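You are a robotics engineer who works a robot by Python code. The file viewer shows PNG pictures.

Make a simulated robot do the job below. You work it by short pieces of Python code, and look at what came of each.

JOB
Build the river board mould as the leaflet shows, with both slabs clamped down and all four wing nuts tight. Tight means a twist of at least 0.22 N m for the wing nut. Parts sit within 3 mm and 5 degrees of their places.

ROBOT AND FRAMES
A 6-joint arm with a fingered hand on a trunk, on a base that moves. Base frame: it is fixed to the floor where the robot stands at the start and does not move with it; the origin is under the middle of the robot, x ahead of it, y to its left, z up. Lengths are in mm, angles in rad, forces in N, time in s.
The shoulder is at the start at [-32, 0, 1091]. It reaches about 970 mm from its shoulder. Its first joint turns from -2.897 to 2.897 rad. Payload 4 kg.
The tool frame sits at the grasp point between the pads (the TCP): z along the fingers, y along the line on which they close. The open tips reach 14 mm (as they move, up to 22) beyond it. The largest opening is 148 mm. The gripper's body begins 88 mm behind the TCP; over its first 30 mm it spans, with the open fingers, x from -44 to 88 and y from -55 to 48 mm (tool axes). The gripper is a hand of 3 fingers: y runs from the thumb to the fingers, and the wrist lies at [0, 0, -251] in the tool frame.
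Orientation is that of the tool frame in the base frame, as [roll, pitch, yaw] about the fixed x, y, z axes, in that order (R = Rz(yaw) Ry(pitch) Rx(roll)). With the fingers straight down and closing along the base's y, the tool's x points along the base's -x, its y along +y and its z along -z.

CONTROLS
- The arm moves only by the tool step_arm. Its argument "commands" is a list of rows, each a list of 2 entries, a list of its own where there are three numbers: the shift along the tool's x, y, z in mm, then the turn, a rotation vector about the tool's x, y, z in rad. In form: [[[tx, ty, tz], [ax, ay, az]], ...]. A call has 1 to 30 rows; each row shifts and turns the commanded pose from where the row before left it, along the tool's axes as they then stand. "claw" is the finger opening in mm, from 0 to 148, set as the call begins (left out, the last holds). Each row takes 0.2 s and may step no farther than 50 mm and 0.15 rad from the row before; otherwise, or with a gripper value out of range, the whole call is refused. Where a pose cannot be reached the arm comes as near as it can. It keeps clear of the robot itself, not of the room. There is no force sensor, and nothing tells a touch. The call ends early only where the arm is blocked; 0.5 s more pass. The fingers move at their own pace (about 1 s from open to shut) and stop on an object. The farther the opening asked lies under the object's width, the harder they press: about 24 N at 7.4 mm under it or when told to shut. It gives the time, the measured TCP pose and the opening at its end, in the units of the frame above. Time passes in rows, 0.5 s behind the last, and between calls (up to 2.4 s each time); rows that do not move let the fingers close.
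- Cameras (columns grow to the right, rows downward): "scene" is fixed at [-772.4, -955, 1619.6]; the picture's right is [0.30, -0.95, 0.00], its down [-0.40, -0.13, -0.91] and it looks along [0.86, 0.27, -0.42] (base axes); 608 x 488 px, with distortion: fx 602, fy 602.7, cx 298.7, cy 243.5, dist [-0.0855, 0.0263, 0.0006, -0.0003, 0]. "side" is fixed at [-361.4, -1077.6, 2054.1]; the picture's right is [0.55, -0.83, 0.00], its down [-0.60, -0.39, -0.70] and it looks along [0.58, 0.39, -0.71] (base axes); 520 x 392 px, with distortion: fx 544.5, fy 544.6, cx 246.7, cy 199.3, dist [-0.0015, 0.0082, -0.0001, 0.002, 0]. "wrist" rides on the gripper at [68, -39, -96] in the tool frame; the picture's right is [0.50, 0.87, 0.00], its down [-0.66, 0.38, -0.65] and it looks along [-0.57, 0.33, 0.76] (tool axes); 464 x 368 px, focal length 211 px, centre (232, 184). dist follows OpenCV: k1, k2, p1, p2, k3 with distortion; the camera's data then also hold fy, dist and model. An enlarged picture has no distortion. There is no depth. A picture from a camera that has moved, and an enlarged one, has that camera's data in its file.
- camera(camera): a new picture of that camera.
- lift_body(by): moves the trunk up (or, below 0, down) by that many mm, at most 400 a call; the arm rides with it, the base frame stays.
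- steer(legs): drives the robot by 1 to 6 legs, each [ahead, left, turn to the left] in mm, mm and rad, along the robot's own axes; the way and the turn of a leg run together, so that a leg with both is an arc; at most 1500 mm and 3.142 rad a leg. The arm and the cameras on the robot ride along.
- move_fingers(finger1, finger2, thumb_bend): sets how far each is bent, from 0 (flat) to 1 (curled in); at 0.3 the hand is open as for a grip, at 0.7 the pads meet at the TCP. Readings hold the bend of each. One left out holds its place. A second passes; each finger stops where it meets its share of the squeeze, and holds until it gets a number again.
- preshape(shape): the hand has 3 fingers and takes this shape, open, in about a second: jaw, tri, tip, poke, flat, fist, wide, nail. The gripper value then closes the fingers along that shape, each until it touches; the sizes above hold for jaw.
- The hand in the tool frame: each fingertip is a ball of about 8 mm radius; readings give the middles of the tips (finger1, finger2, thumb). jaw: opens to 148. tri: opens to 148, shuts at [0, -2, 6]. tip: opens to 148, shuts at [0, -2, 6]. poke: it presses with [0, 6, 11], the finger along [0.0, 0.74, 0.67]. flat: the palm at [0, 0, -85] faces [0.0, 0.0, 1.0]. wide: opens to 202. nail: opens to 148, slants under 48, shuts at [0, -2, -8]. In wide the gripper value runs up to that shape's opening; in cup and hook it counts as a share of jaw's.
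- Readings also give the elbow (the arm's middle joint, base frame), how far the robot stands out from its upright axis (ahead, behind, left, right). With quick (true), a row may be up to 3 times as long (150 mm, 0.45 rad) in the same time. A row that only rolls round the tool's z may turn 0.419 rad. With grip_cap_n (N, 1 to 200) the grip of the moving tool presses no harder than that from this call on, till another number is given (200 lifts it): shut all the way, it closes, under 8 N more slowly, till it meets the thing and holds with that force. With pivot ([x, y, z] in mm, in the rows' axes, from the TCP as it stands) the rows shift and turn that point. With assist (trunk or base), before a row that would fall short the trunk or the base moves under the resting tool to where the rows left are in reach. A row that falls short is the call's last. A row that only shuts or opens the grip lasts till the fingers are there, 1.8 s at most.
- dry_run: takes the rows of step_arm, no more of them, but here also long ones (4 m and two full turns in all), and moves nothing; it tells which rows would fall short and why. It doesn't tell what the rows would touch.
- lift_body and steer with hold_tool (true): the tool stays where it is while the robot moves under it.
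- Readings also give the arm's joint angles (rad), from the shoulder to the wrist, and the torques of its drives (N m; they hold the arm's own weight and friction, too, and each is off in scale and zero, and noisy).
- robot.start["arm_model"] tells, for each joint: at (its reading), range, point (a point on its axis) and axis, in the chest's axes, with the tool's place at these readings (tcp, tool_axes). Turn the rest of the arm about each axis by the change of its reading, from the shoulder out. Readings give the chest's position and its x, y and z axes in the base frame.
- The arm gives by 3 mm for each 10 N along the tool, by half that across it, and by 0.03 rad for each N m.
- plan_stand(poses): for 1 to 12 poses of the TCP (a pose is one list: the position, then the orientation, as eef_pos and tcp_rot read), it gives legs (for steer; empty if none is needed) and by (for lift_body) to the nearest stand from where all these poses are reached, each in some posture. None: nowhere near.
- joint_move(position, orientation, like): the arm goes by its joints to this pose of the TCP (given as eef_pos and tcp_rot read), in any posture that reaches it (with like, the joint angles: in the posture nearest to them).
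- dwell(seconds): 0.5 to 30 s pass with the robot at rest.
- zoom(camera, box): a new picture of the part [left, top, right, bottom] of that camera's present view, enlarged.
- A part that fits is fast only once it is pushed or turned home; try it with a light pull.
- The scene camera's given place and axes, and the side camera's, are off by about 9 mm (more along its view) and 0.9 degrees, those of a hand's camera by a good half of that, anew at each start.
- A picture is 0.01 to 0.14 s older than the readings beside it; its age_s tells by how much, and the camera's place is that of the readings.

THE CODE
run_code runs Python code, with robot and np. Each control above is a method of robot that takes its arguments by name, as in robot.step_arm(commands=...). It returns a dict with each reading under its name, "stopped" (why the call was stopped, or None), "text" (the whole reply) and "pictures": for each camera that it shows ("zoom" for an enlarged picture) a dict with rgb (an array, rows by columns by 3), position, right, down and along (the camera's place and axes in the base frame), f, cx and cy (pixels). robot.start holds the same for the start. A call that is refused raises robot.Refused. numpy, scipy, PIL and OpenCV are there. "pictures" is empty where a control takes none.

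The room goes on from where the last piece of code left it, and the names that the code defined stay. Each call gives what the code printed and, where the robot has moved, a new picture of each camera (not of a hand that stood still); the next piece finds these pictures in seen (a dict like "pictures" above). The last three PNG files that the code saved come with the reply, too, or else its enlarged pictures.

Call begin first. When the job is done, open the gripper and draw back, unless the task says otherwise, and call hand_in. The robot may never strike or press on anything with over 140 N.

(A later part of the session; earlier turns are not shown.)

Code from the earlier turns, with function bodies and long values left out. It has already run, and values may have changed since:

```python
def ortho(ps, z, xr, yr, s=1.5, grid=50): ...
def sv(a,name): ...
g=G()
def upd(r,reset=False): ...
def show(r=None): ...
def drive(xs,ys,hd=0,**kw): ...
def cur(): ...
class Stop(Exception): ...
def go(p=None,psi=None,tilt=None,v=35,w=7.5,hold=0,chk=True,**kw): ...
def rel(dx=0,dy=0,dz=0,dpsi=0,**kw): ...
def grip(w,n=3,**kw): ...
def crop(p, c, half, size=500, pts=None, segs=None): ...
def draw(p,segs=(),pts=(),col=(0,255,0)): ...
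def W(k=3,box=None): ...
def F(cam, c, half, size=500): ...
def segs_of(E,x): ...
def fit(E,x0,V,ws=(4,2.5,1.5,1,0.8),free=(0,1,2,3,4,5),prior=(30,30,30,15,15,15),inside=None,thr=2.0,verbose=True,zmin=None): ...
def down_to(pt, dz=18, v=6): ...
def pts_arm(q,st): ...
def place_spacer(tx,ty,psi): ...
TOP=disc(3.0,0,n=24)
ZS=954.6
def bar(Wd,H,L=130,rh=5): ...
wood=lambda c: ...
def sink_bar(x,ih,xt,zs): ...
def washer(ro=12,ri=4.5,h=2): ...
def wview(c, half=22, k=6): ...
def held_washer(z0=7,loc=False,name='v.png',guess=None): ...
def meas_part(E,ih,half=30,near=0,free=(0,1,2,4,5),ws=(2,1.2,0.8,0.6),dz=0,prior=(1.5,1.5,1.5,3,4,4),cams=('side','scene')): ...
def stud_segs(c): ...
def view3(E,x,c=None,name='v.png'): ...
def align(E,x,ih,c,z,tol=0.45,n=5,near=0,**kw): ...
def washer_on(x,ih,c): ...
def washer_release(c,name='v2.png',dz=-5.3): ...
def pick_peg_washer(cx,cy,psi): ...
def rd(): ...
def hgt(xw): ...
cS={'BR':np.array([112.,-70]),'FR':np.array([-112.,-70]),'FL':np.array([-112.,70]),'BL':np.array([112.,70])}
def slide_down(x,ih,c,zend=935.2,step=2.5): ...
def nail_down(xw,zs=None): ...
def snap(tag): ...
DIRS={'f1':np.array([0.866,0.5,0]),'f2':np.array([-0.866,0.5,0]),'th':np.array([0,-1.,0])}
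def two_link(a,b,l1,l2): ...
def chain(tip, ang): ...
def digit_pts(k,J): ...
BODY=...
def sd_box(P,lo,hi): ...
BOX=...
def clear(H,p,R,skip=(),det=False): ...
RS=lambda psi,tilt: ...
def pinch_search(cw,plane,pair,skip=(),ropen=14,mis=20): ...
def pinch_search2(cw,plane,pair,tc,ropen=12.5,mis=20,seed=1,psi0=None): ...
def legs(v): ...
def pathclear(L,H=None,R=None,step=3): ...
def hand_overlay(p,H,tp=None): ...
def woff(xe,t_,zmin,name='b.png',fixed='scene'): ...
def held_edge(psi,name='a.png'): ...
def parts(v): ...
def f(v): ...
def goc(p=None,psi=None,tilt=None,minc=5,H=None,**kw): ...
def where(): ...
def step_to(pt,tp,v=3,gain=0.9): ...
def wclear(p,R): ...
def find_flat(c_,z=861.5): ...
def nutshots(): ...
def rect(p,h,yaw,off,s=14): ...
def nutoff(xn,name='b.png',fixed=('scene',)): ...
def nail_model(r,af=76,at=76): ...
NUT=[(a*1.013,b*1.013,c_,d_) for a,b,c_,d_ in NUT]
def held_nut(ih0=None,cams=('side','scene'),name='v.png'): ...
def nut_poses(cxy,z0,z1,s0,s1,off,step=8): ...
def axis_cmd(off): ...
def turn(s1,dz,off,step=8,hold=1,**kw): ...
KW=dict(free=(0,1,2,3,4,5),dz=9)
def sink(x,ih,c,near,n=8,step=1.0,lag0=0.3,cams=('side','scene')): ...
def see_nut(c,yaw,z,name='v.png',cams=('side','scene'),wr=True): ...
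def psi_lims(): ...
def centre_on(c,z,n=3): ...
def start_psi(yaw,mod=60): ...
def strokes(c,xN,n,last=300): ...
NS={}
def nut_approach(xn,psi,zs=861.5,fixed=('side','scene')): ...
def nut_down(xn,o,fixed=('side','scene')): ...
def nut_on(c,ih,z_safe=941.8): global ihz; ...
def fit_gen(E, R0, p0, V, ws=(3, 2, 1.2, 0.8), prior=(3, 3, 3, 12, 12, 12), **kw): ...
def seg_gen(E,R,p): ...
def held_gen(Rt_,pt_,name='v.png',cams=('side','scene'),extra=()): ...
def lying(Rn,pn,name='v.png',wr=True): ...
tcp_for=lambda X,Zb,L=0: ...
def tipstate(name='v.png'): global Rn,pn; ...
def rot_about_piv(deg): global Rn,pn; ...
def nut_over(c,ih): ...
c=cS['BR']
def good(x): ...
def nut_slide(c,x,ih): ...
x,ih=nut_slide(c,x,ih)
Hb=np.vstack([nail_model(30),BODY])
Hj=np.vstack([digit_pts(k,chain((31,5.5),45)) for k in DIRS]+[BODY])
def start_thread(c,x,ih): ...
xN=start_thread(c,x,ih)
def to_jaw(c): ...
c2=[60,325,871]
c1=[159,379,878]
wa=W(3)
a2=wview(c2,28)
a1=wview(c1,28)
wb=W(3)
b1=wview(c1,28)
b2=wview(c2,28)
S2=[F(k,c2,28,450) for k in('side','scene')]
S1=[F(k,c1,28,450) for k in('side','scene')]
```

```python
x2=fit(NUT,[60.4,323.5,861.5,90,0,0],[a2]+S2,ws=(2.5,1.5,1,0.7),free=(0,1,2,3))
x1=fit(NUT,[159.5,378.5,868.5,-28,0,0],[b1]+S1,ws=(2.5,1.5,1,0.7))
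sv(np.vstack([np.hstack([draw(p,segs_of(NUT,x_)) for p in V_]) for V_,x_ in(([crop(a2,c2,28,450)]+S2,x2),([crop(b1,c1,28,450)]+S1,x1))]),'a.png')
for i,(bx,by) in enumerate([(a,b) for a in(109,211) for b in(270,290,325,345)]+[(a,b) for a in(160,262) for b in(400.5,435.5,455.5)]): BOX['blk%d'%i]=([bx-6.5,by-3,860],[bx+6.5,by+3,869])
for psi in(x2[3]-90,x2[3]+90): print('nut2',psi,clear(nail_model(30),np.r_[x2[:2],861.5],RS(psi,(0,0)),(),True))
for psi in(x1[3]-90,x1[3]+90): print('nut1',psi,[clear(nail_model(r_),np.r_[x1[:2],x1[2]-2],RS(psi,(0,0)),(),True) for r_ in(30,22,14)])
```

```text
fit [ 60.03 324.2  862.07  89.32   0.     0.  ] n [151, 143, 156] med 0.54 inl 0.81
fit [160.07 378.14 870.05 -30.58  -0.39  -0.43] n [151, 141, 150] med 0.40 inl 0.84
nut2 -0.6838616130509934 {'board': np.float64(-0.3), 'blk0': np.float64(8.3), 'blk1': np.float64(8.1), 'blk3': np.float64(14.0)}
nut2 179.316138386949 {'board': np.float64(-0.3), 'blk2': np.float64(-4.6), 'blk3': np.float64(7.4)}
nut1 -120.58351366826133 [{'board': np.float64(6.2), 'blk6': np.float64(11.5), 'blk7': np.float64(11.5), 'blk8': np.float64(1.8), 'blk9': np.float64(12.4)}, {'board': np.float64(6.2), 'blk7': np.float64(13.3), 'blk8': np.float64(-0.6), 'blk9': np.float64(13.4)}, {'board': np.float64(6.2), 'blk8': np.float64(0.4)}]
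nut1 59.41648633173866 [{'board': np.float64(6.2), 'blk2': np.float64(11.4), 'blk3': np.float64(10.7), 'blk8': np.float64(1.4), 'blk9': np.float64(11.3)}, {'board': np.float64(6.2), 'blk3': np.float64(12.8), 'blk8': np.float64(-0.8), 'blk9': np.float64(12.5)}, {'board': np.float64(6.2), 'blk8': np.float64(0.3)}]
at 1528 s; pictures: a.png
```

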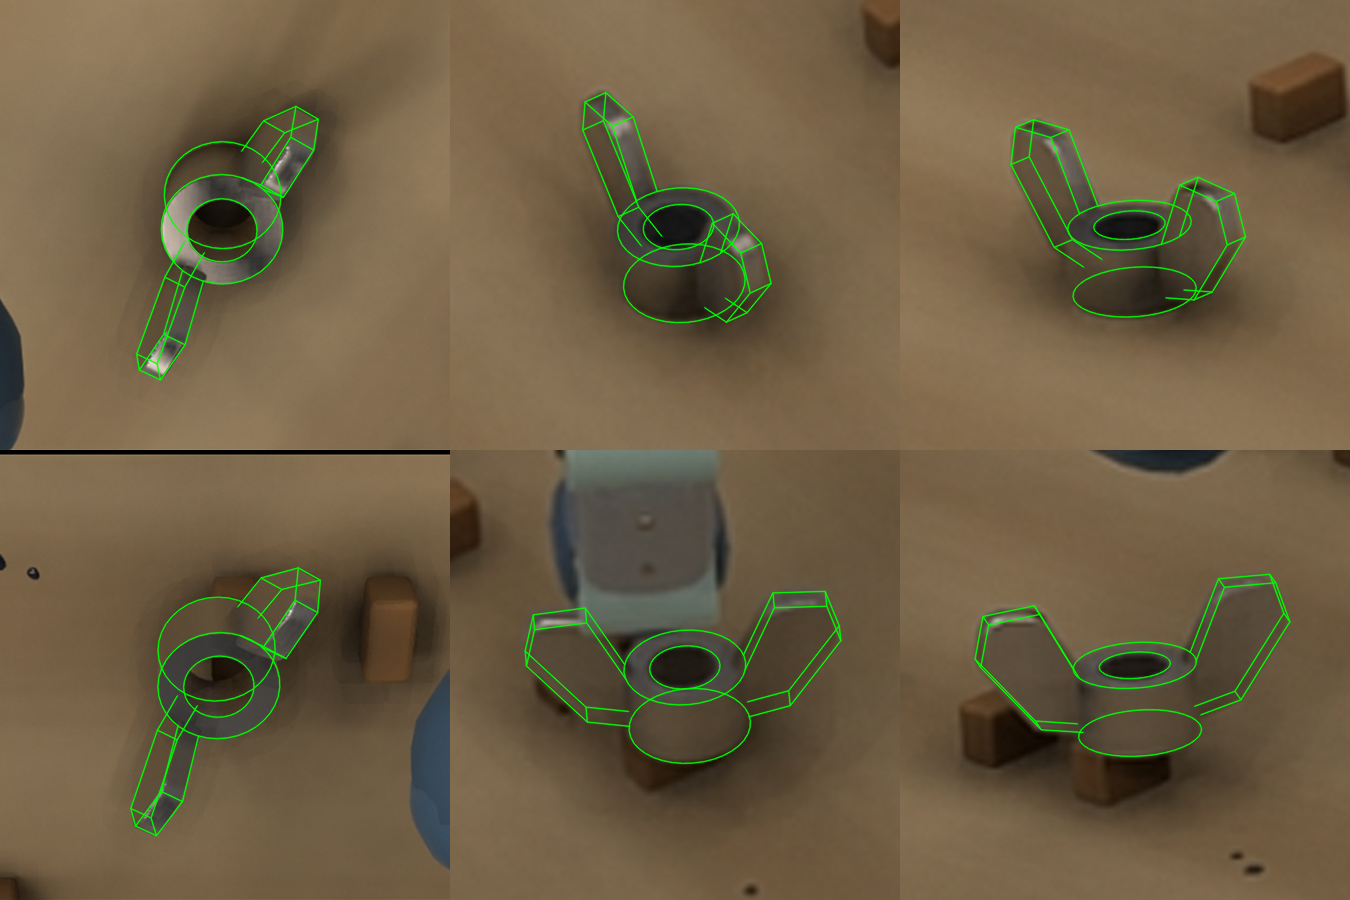

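```python
x2[2]=861.5; go([None,None,950],v=15)
o=nut_approach(x2,x2[3]-90)
o=nut_down(x2,o+[1.0,0,0])
grip(26,4); o=nutoff(x2,fixed=())
rel(0.6*(o[0]+1.2),0.6*o[1],min(0,o[2])-2.7,v=0.8,hold=1); rd()
grip(0,6,grip_cap_n=6); rd()
rel(dz=16,v=4,hold=2); rd(); x_,ih=held_nut(); print(g.q)
```

```text
down [ 59.24 323.59 889.63] err [-0.79 -0.61  1.13]
{'board': np.float64(-0.3), 'blk0': np.float64(8.3), 'blk1': np.float64(8.1), 'blk3': np.float64(14.0)}
fit [ 60.43 323.78 861.88  89.21   0.     0.  ] n [151] med 0.18 inl 0.88
nut from tcp [  1.2    0.19 -27.75] yaw-psi 89.9
fit [ 60.09 324.68 862.07  89.16   0.     0.  ] n [153] med 0.18 inl 0.86
nut from tcp [ -0.47   0.33 -15.37] yaw-psi 89.8
fit [ 60.19 324.39 861.51  89.24   0.     0.  ] n [146] med 0.20 inl 0.87
nut from tcp [ 0.02 -0.28 -2.4 ] yaw-psi 90.0
z cmd 863.3 meas 864.0 tau [-22.88, -5.29, -0.35] tips [[26.3, 15.0, -8.0], [-25.5, 14.9, -8.0], [-0.3, -30.0, -8.5]] w 42.8
fit [ 59.88 323.9  862.1   89.26   0.     0.  ] n [148] med 0.20 inl 0.89
nut from tcp [-0.02 -0.36 -1.08] yaw-psi 90.0
z cmd 860.9 meas 862.8 tau [-22.49, -5.2, -0.34] tips [[26.3, 15.0, -8.0], [-25.5, 14.9, -8.0], [-0.3, -30.0, -8.5]] w 42.8
fit [ 59.45 324.01 862.25  88.48   0.     0.  ] n [149] med 0.19 inl 0.87
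nut from tcp [-0.5  -0.27 -1.05] yaw-psi 89.2
z cmd 857.2 meas 861.7 tau [-18.39, -3.5, -0.31] tips [[17.5, 9.5, -8.7], [-18.0, 9.8, -9.0], [-0.2, -20.5, -8.0]] w 26.5
z cmd 857.2 meas 859.9 tau [-19.28, -3.87, -0.44] tips [[11.8, 7.5, -9.7], [-9.8, 6.0, -9.8], [0.5, -15.8, -8.3]] w 14.3
z cmd 873.2 meas 874.7 tau [-22.15, -5.48, -0.29] tips [[11.8, 7.5, -9.7], [-9.4, 6.0, -8.7], [0.5, -15.8, -8.3]] w 12.9
fit [ 58.84 325.13 876.43  85.29  -1.15   0.53] n [143, 117, 121] med 0.38 inl 0.79
in hand [ 1.43 -1.7  -1.43] axis [ 0.01 -0.02 -1.  ]
(0.3818767890578892, 0.7926509186351706)
at 1543 s; pictures: scene, wrist, side, b.png, v.png
```

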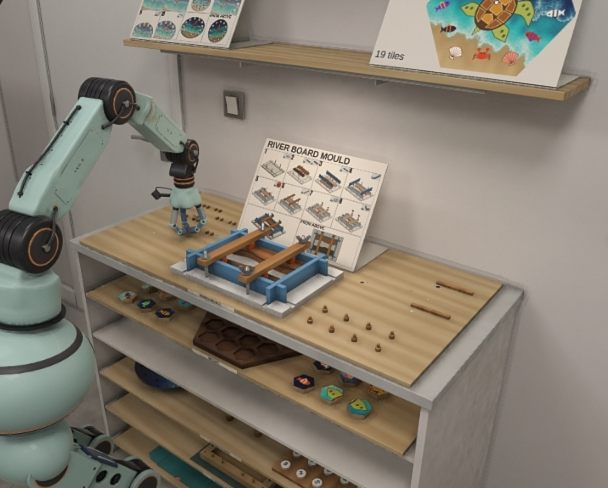

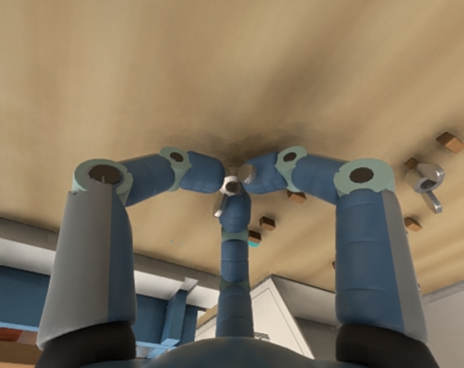

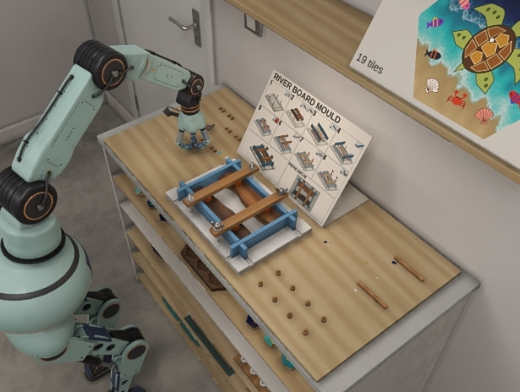

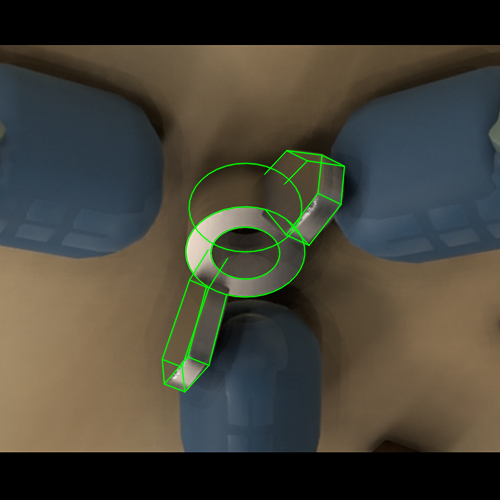

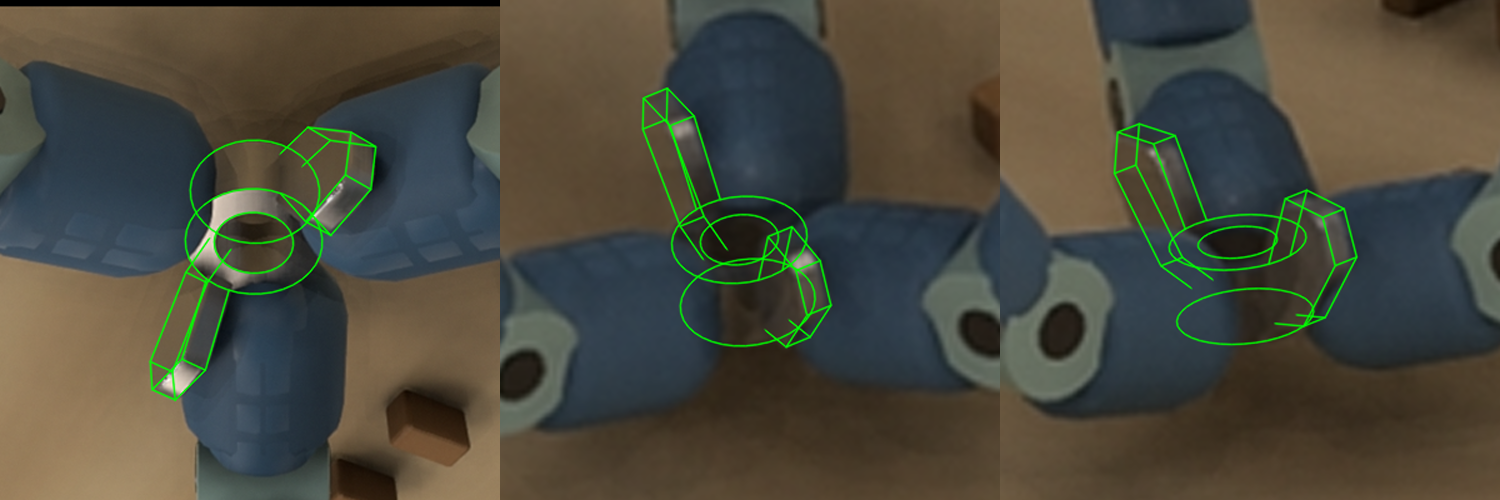

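```python
c=cS['BL']; x,ih=nut_over(c,ih)
```

```text
down [113.15  68.57 964.2 ] err [-0.25  0.3  -1.4 ]
fit [111.18  70.   966.8   74.91   1.64  -0.22] n [146, 149, 127] med 0.56 inl 0.73
ih [ 1.79 -2.23 -1.9 ] tilt [ 1.64 -0.22] (0.5577286440106506, 0.7298578199052133) w 12.9
at 1551 s; pictures: scene, wrist, side, v.png
```

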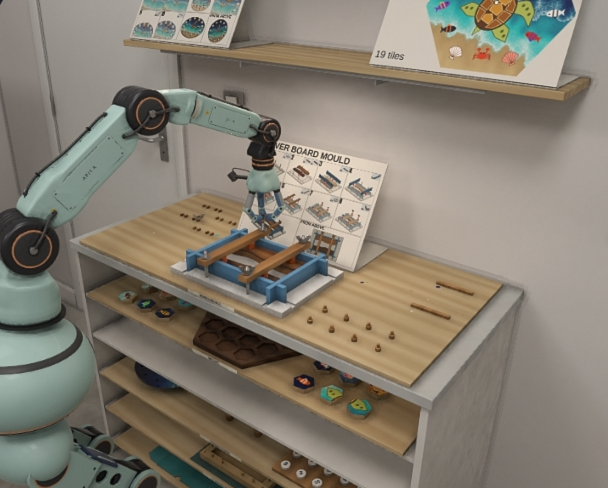

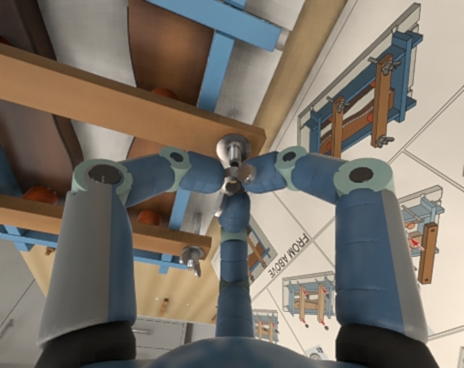

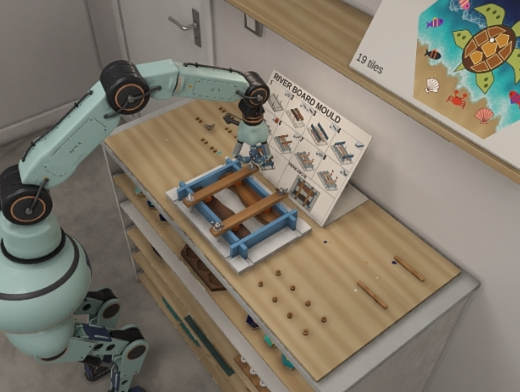

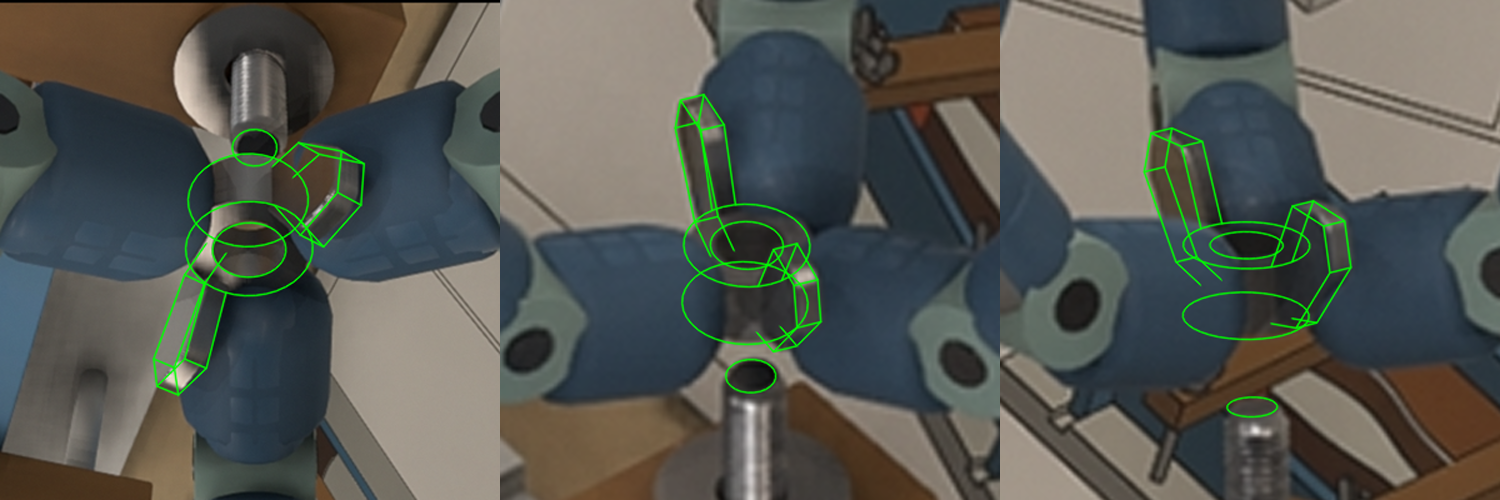

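```python
xs_=fit(TOP,[*c,ZS,0,0,0],g.V[1:],ws=(1.2,0.8,0.6),free=(0,1)); print(TOP[0])
x,ih=meas_part(NUT,ih,near=80,**KW); print(g.q)
def good(x): 
    if g.q[1]<0.70 or abs(x[4:]).max()>4.5 or abs(x[3]-78)>6: view3(NUT,x,None); raise Stop('nut fit poor or tilted %s %s'%(g.q,x))
c=np.array([112.3,70.0])
x,ih=nut_slide(c,x,ih)
```

```text
fit [112.39  69.92 954.6    0.     0.     0.  ] n [24, 23] med 0.34 inl 0.94
(array([3.03, 0.  , 0.  ]), array([2.92, 0.78, 0.  ]), array([0.99, 0.13, 0.  ]), array([0., 0., 1.]))
fit [111.2   70.01 966.85  74.95   1.83  -0.45] n [146, 146, 128] med 0.62 inl 0.72
(0.624355091520834, 0.7166666666666667)
fit [112.41  70.   957.64  76.2    1.26  -1.55] n [148, 146, 130] med 0.31 inl 0.85
fit [112.34  69.97 956.46  76.13   1.25  -1.34] n [147, 149, 129] med 0.33 inl 0.84
fit [112.26  69.96 955.49  75.65   0.95  -1.25] n [144, 146, 129] med 0.32 inl 0.83
   z 955.5 lag -0.5 ih [ 1.53 -1.92 -1.07] dT [ 0.01  0.06  0.05  0.   -0.03]
fit [112.2   70.15 953.45  75.64   1.23  -1.42] n [145, 151, 127] med 0.49 inl 0.80
   z 953.4 lag 0.0 ih [ 1.87 -2.06 -1.45] dT [-0.05  0.18  0.03  0.01 -0.08]
fit [112.31  70.17 952.19  75.6    0.86  -1.37] n [146, 152, 126] med 0.34 inl 0.85
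   z 952.2 lag -0.2 ih [ 1.62 -1.89 -1.16] dT [-0.02 -0.01 -0.03 -0.01 -0.03]
fit [112.21  69.91 951.17  75.54   0.37  -0.26] n [144, 148, 130] med 0.33 inl 0.84
   z 951.2 lag -0.7 ih [ 1.49 -1.94 -1.2 ] dT [-0.03  0.04  0.    0.   -0.04]
fit [112.29  69.89 949.91  75.44  -0.13   0.58] n [143, 145, 122] med 0.31 inl 0.87
   z 949.9 lag -1.0 ih [ 1.41 -1.84 -1.46] dT [ 0.    0.29  0.09  0.01 -0.09]
fit [112.27  69.77 947.37  75.56  -0.31   0.79] n [143, 148, 124] med 0.33 inl 0.84
   z 947.4 lag -0.9 ih [ 1.31 -1.84 -1.3 ] dT [-0.07  0.21  0.09  0.01 -0.07]
fit [112.36  69.76 944.61  75.56  -0.22   0.6 ] n [145, 145, 130] med 0.33 inl 0.84
   z 944.6 lag -0.7 ih [ 1.39 -1.86 -1.34] dT [ 0.02 -0.55 -0.03  0.    0.  ]
fit [112.79  69.41 942.65  75.65   0.17   0.22] n [148, 138, 127] med 0.41 inl 0.81
   z 942.7 lag -1.2 ih [ 1.46 -1.99 -1.4 ] dT [ 0.27  0.16  0.18 -0.15 -0.2 ]
fit [112.51  70.09 940.55  75.83   0.07  -0.55] n [145, 148, 128] med 0.43 inl 0.80
   z 940.5 lag -0.1 ih [ 1.84 -1.67 -1.08] dT [ 0.84  0.   -0.01 -0.34  0.49]
fit [112.44  70.04 940.61  75.81   0.19  -0.01] n [146, 150, 134] med 0.41 inl 0.81
   z 940.6 lag -1.2 ih [ 1.71 -1.64 -1.21] dT [ 0.46 -0.37  0.32 -0.14  0.04]
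fit [112.48  70.07 940.37  75.88   0.24  -0.07] n [148, 147, 132] med 0.38 inl 0.82
   z 940.4 lag -1.9 ih [ 1.76 -1.62 -1.7 ] dT [-0.03  1.71  0.65 -0.24  0.09]
at 1560 s; pictures: scene, wrist, side, v.png
```

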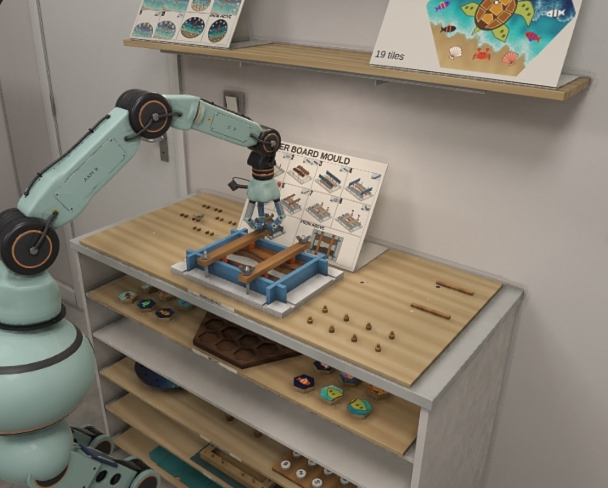

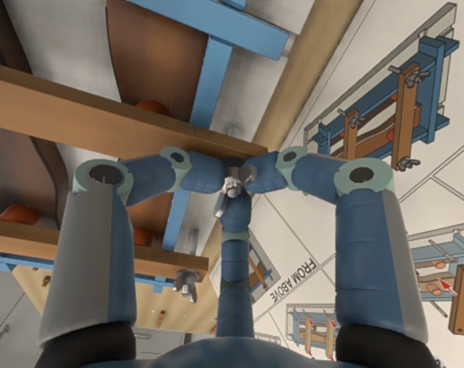

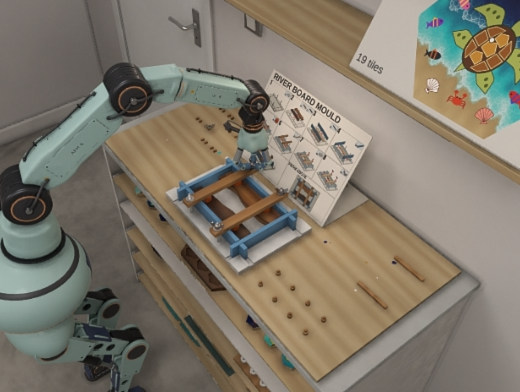

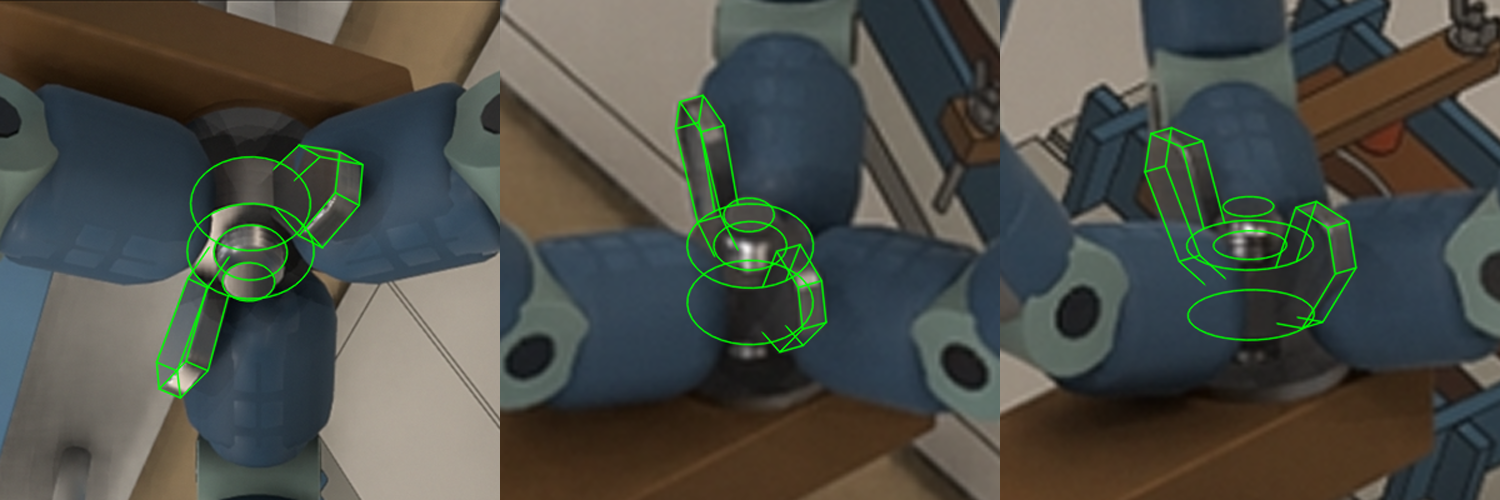

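```python
xN=start_thread(c,x,ih)
if g.q[1]>0.75 and abs(xN[2]-940)<0.8:
    to_jaw(c); NS['BL']=strokes(c,xN,3)
```

```text
[-0.09, -22.72, -0.37, -4.68, 0.36, 0.15, -0.13]
[-0.55, -23.79, -0.47, -6.63, 0.5, -0.63, -0.09]
fit [112.36  69.86 940.02 -77.92  -0.52   0.26] n [128, 136, 154] med 0.33 inl 0.88
down [112.35  71.55 958.82] err [0.05 1.55 0.8 ]
centred err [-0.13 -0.49  0.4 ]
  stroke 0 psi -18 tau7 -0.13 [[18.7, 11.1, 5.7], [-18.4, 9.9, 7.5], [0.2, -21.2, 5.5]]
  stroke 0 psi -168 tau7 -0.15 [[18.7, 11.1, 5.7], [-18.4, 9.9, 7.5], [0.2, -21.2, 5.5]]
  stroke 1 psi -10 tau7 -0.13 [[18.8, 11.2, 7.3], [-18.0, 10.0, 6.3], [0.2, -20.2, 6.0]]
  stroke 1 psi -160 tau7 -0.14 [[17.9, 9.8, 5.0], [-18.0, 10.0, 6.3], [0.2, -20.2, 6.0]]
  stroke 2 psi -2 tau7 -0.12 [[18.2, 10.6, 6.0], [-18.5, 8.8, 6.0], [-0.1, -21.1, 6.1]]
  stroke 2 psi -152 tau7 -0.12 [[18.2, 10.6, 6.0], [-18.5, 9.7, 5.9], [-0.1, -21.1, 6.1]]
fit [ 112.49   70.11  936.96 -957.74    0.12   -0.27] n [144, 149, 143] med 0.38 inl 0.86
turned -880 dz -3.07
at 1621 s; pictures: scene, wrist, side, v.png
```

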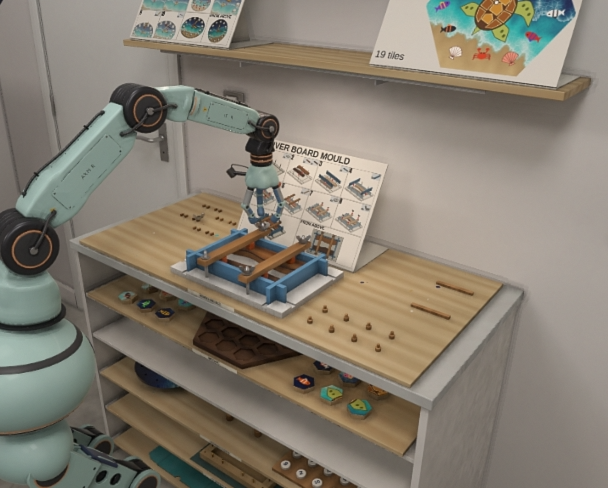

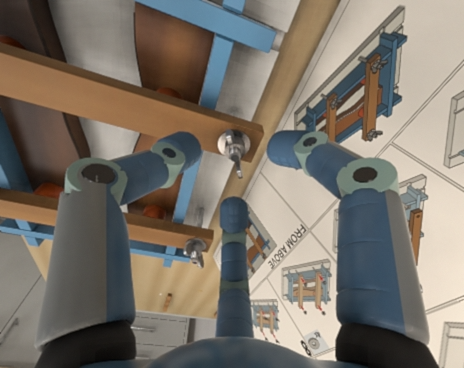

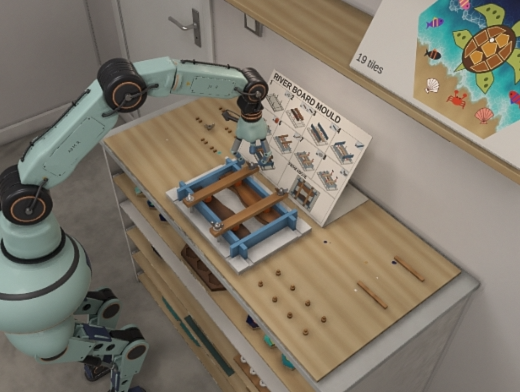

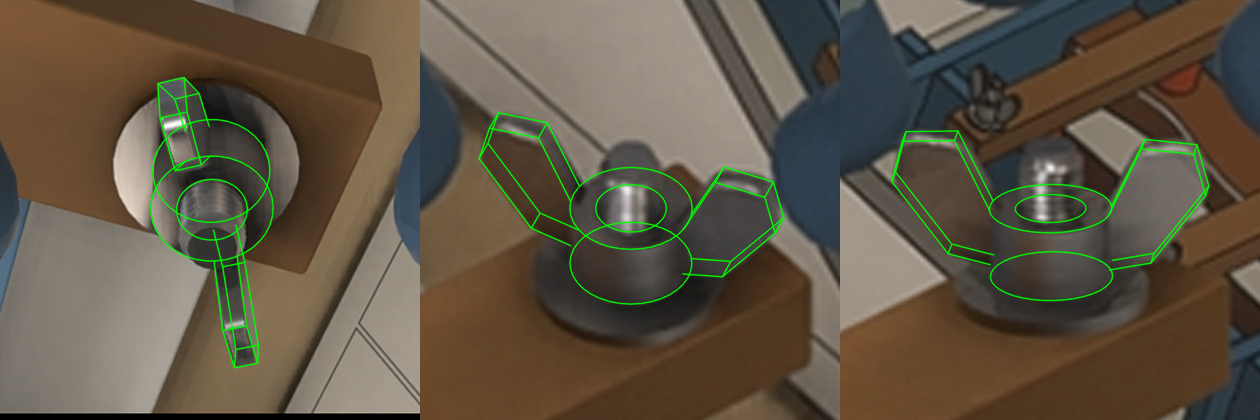

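```python
go([None,None,1005],v=15); go([40,200,1005],20); upd(robot.preshape(shape='nail')); grip(44,8)
ps1=x1[3]+90; tl1=7*np.array([np.cos(np.radians(ps1)),np.sin(np.radians(ps1))]); R1n=RS(ps1,tl1); x1[2]=869.6; x1[4:]=0
BOX['blk8']=([153.5,397.5,860],[166.5,403.5,869.5]); BOX['blkN']=([153.5,377.5,860],[166.5,383.5,869.5])
OFF1=-R1n@np.array([0,-2.4,-0.9]); p1n=x1[:3]+OFF1
print(p1n,[clear(nail_model(r_),p1n,R1n,(),True) for r_ in(30,22,14)])
go([p1n[0],p1n[1],1000],ps1,tl1,v=30); go([None,None,915],v=15); down_to(p1n+[0,0,24],dz=10,v=4)
o=nutoff(x1,fixed=('side','scene')); print('to go',o+OFF1); show()
```

```text
[161.34 380.29 869.  ] [{'board': np.float64(3.5), 'blk2': np.float64(10.1), 'blk3': np.float64(9.1), 'blk8': np.float64(3.2), 'blk9': np.float64(13.2)}, {'board': np.float64(4.5), 'blk3': np.float64(11.8), 'blk8': np.float64(0.9), 'blk9': np.float64(14.3), 'blkN': np.float64(9.0)}, {'board': np.float64(5.4), 'blk8': np.float64(1.4), 'blkN': np.float64(2.5)}]
down [159.97 379.95 893.43] err [-1.38 -0.34  0.43]
fit [159.73 377.52 870.22 -30.32   0.     0.  ] n [145] med 0.20 inl 0.89
nut from tcp [ -0.24  -2.43 -23.21] yaw-psi -89.7
to go [  1.03  -0.29 -23.81]
t 1633.6 S [159.87 380.08 893.3 ] psi 59.4 tilt [3.7  5.69] dcmd [1.7  2.26 0.92] w 42.6 stop None
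   q [-0.241, 0.855, 0.0, 0.991, 0.051, 1.052, -0.824] tau [-1.06, -26.34, -0.31, -6.09, 0.06, -0.43, -0.1] tips [[25.9, 15.0, -7.7], [-26.3, 14.5, -7.7], [-0.2, -30.0, -7.6]]
at 1634 s; pictures: scene, wrist, side, b.png
```

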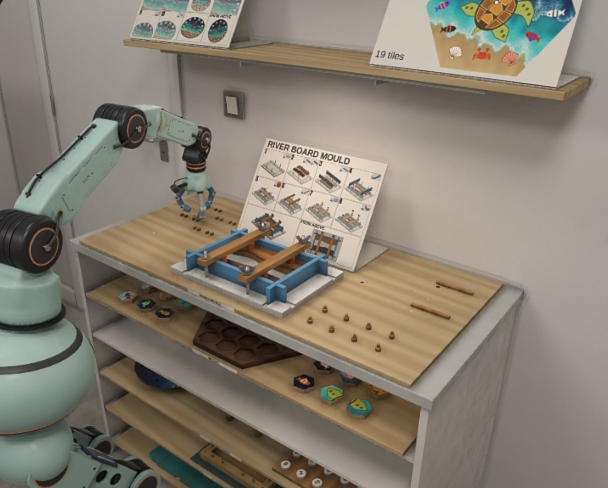

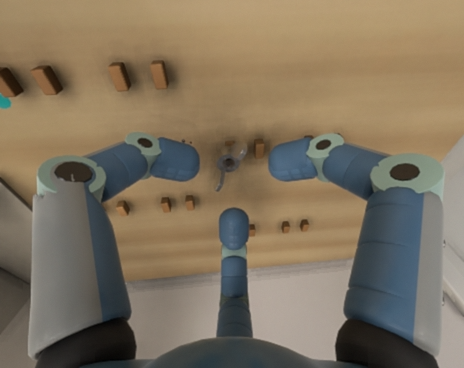

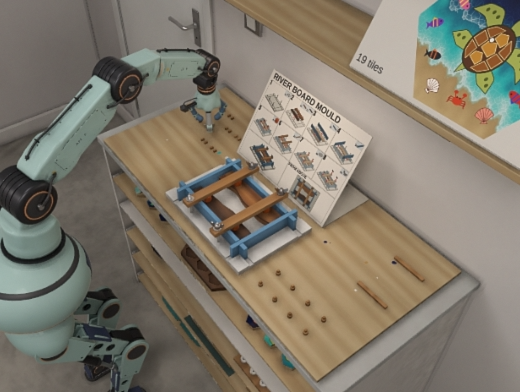

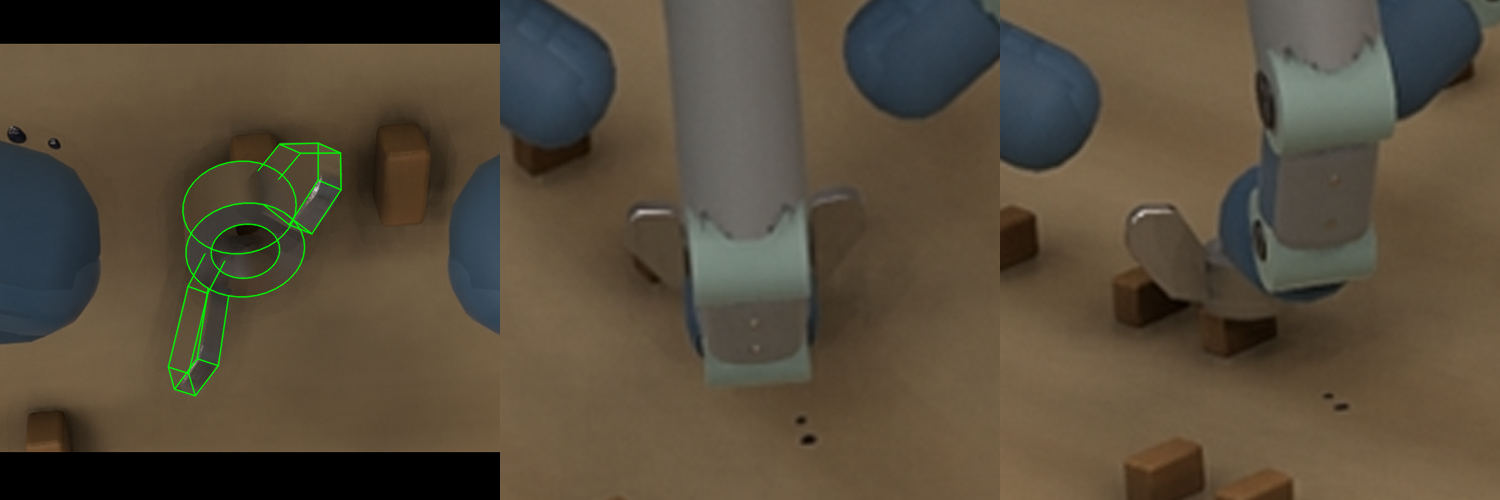

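```python
import inspect
show()
print(x1,OFF1,ps1,tl1,p1n,NS)
```

```text
t 1633.6 S [159.87 380.08 893.3 ] psi 59.4 tilt [3.7  5.69] dcmd [1.7  2.26 0.92] w 42.6 stop None
   q [-0.241, 0.855, 0.0, 0.991, 0.051, 1.052, -0.824] tau [-1.06, -26.34, -0.31, -6.09, 0.06, -0.43, -0.1] tips [[25.9, 15.0, -7.7], [-26.3, 14.5, -7.7], [-0.2, -30.0, -7.6]]
[160.07 378.14 869.6  -30.58   0.     0.  ] [ 1.27  2.15 -0.6 ] 59.41648633173866 [3.56 6.03] [161.34 380.29 869.  ] {'FR': array([-112.19,  -70.11,  937.31, -950.9 ,   -0.29,   -0.18]), 'BR': array([ 112.46,  -70.13,  936.88, -947.52,    0.17,   -0.06]), 'BL': array([ 112.49,   70.11,  936.96, -957.74,    0.12,   -0.27])}
at 1634 s; pictures: none, as the robot has not moved
```

```python
rel(0.65*1.0,0.65*-0.3,-12,v=4,hold=1); o=nutoff(x1,fixed=('side','scene'))+OFF1; print('to go',o); rd()
```

```text
fit [159.95 377.52 869.55 -30.37   0.     0.  ] n [147] med 0.23 inl 0.86
nut from tcp [ -1.8   -2.47 -10.4 ] yaw-psi -89.7
to go [ -0.53  -0.33 -11.  ]
z cmd 880.4 meas 879.9 tau [-26.25, -6.23, -0.45] tips [[25.9, 15.0, -7.7], [-26.3, 14.5, -7.7], [-0.2, -30.0, -7.6]] w 42.6
at 1635 s; pictures: scene, wrist, side, b.png
```

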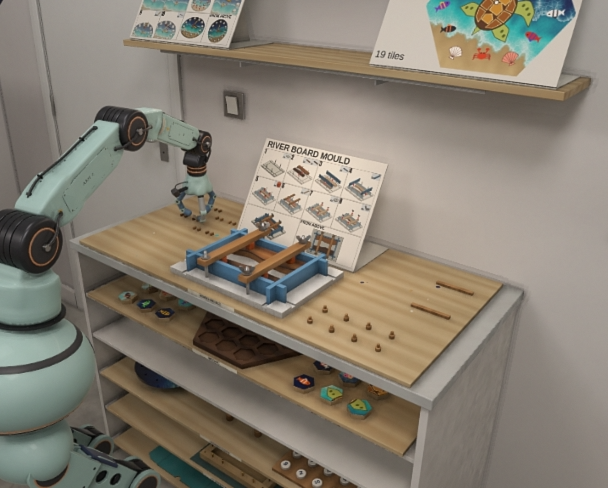

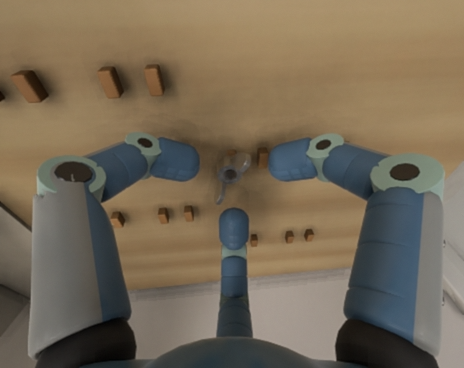

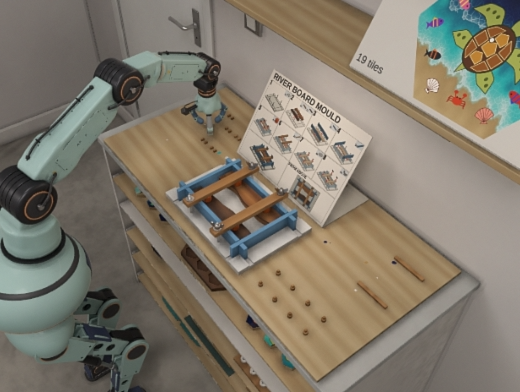

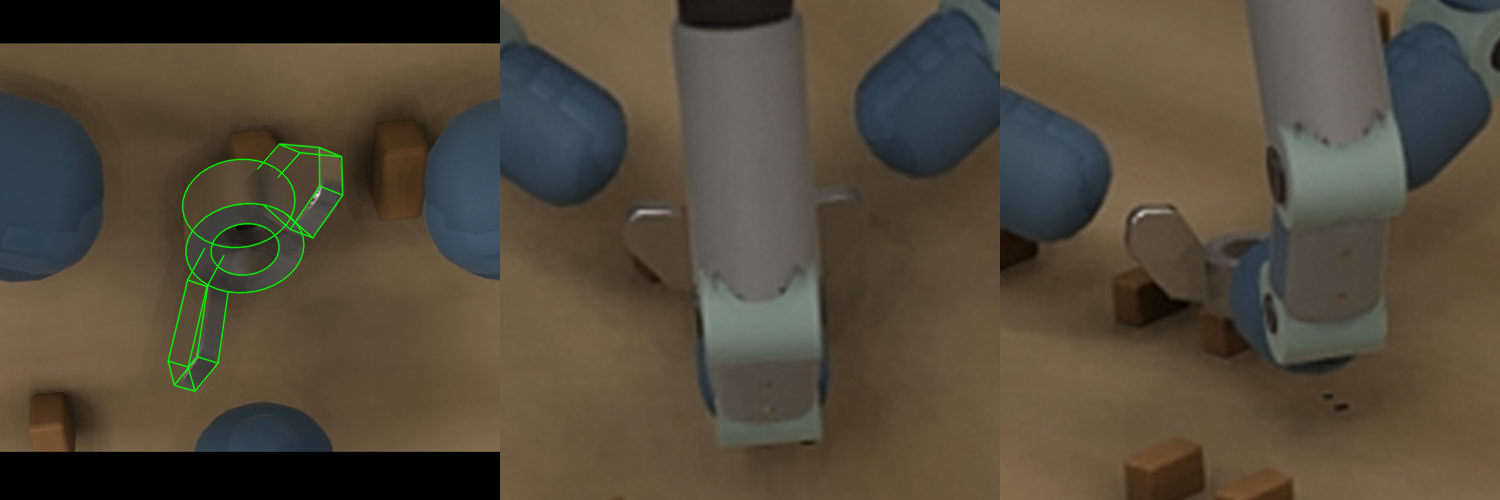

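```python
rel(0.65*o[0],0.65*o[1],o[2]+3.5,v=3,hold=1); o=nutoff(x1,fixed=())+OFF1; print('to go',o); rd()
rel(0.65*o[0],0.65*o[1],o[2]+0.3,v=1.5,hold=1); o=nutoff(x1,fixed=('side','scene'))+OFF1; print('to go',o); rd()
```

```text
fit [159.57 378.56 869.83 -30.3    0.     0.  ] n [145] med 0.24 inl 0.88
nut from tcp [-2.48 -1.75 -4.6 ] yaw-psi -89.7
to go [-1.21  0.4  -5.2 ]
z cmd 872.9 meas 874.2 tau [-26.04, -6.21, -0.39] tips [[25.9, 15.0, -7.7], [-26.3, 14.5, -7.7], [-0.2, -30.0, -7.6]] w 42.6
fit [160.22 378.07 870.72 -30.24   0.     0.  ] n [145] med 0.27 inl 0.88
nut from tcp [-0.86 -2.58  0.91] yaw-psi -89.6
to go [ 0.41 -0.43  0.31]
z cmd 868.0 meas 869.9 tau [-26.6, -5.88, -0.45] tips [[25.9, 15.0, -7.7], [-26.3, 14.5, -7.7], [-0.2, -30.0, -7.6]] w 42.6
at 1637 s; pictures: scene, wrist, side, b.png
```

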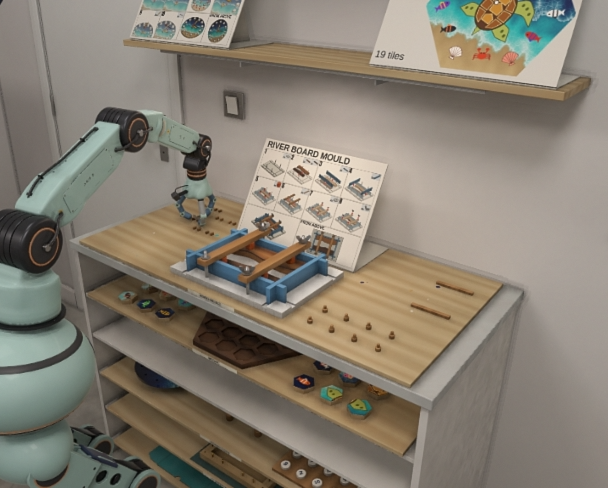

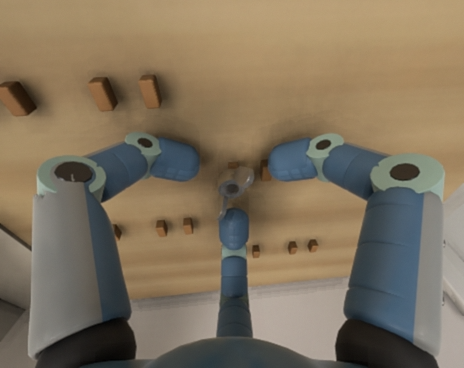

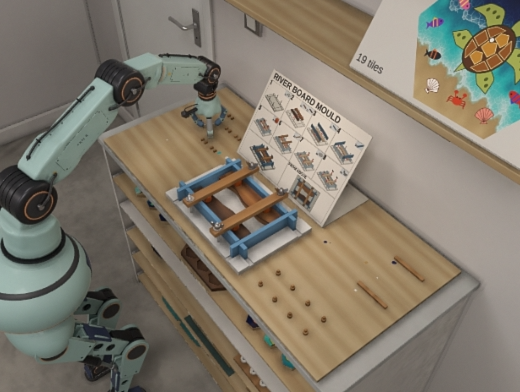

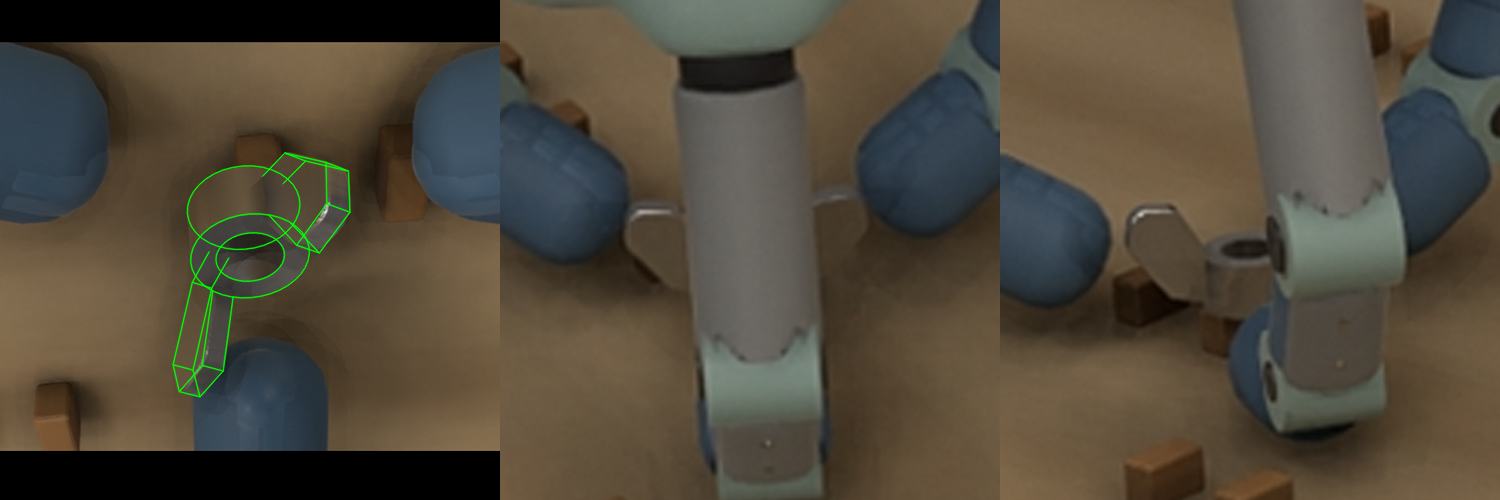

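```python
grip(0,8,grip_cap_n=6); rd()
rel(dz=16,v=4,hold=1); rd()
go(tilt=(0,0),hold=1); x_,ih=held_nut(); print(g.q); rd()
```

```text
z cmd 868.0 meas 869.9 tau [-26.14, -6.08, -0.39] tips [[9.6, 6.1, -8.9], [-10.4, 5.5, -8.1], [-0.4, -16.2, -7.5]] w 12.1
z cmd 884.0 meas 885.3 tau [-25.72, -6.48, -0.36] tips [[9.6, 6.1, -8.9], [-10.3, 5.9, -7.5], [-0.4, -16.2, -7.5]] w 12.0
fit [160.9  377.36 887.32 148.89   1.77  -0.24] n [134, 75, 91] med 0.35 inl 0.84
in hand [-1.46 -2.2  -1.43] axis [-0.01  0.03 -1.  ]
(0.3528807031966554, 0.8433333333333334)
z cmd 884.0 meas 885.5 tau [-26.98, -6.14, -0.36] tips [[9.6, 6.1, -8.9], [-10.3, 5.9, -7.5], [-0.4, -16.2, -7.5]] w 12.0
at 1642 s; pictures: scene, wrist, side, v.png
```

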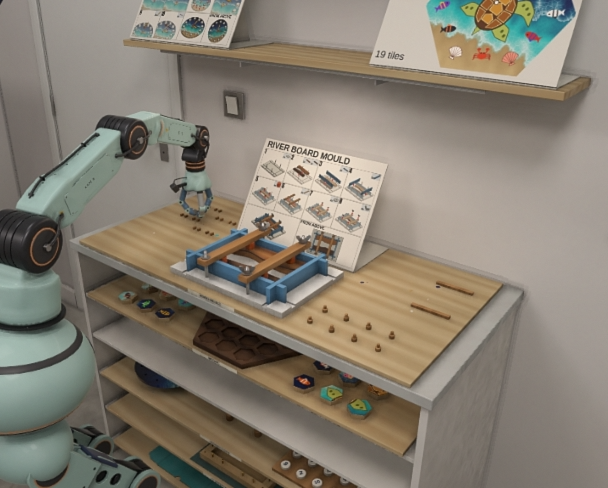

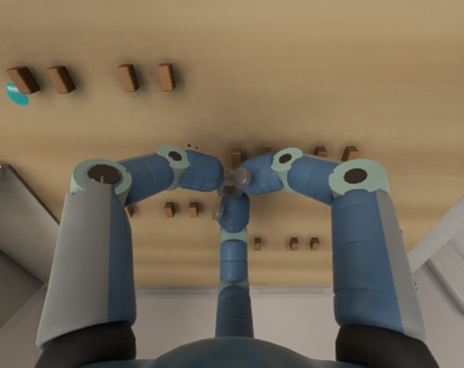

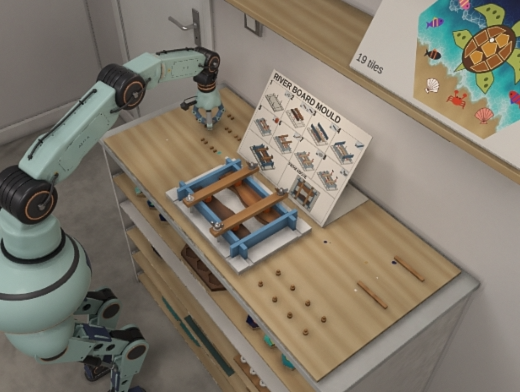

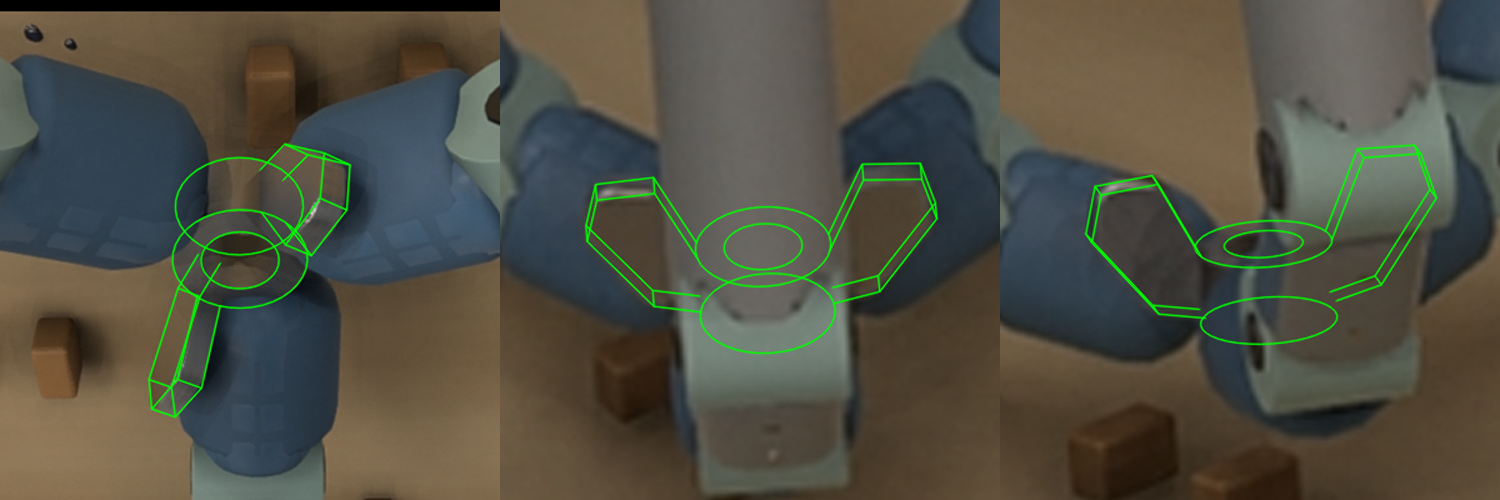

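```python
c=cS['FL']; x,ih=nut_over(c,ih); print(x,c)
```

```text
down [-108.95   71.38  965.4 ] err [ 0.6   0.36 -0.2 ]
fit [-112.07   70.29  966.69   80.16    3.22   -0.75] n [123, 120, 105] med 0.69 inl 0.64
ih [-0.88 -2.82 -1.36] tilt [ 3.22 -0.75] (0.6932894657602888, 0.6350574712643678) w 11.9
[-112.07   70.29  966.69   80.16    3.22   -0.75] [-112.   70.]
at 1652 s; pictures: scene, wrist, side, v.png
```

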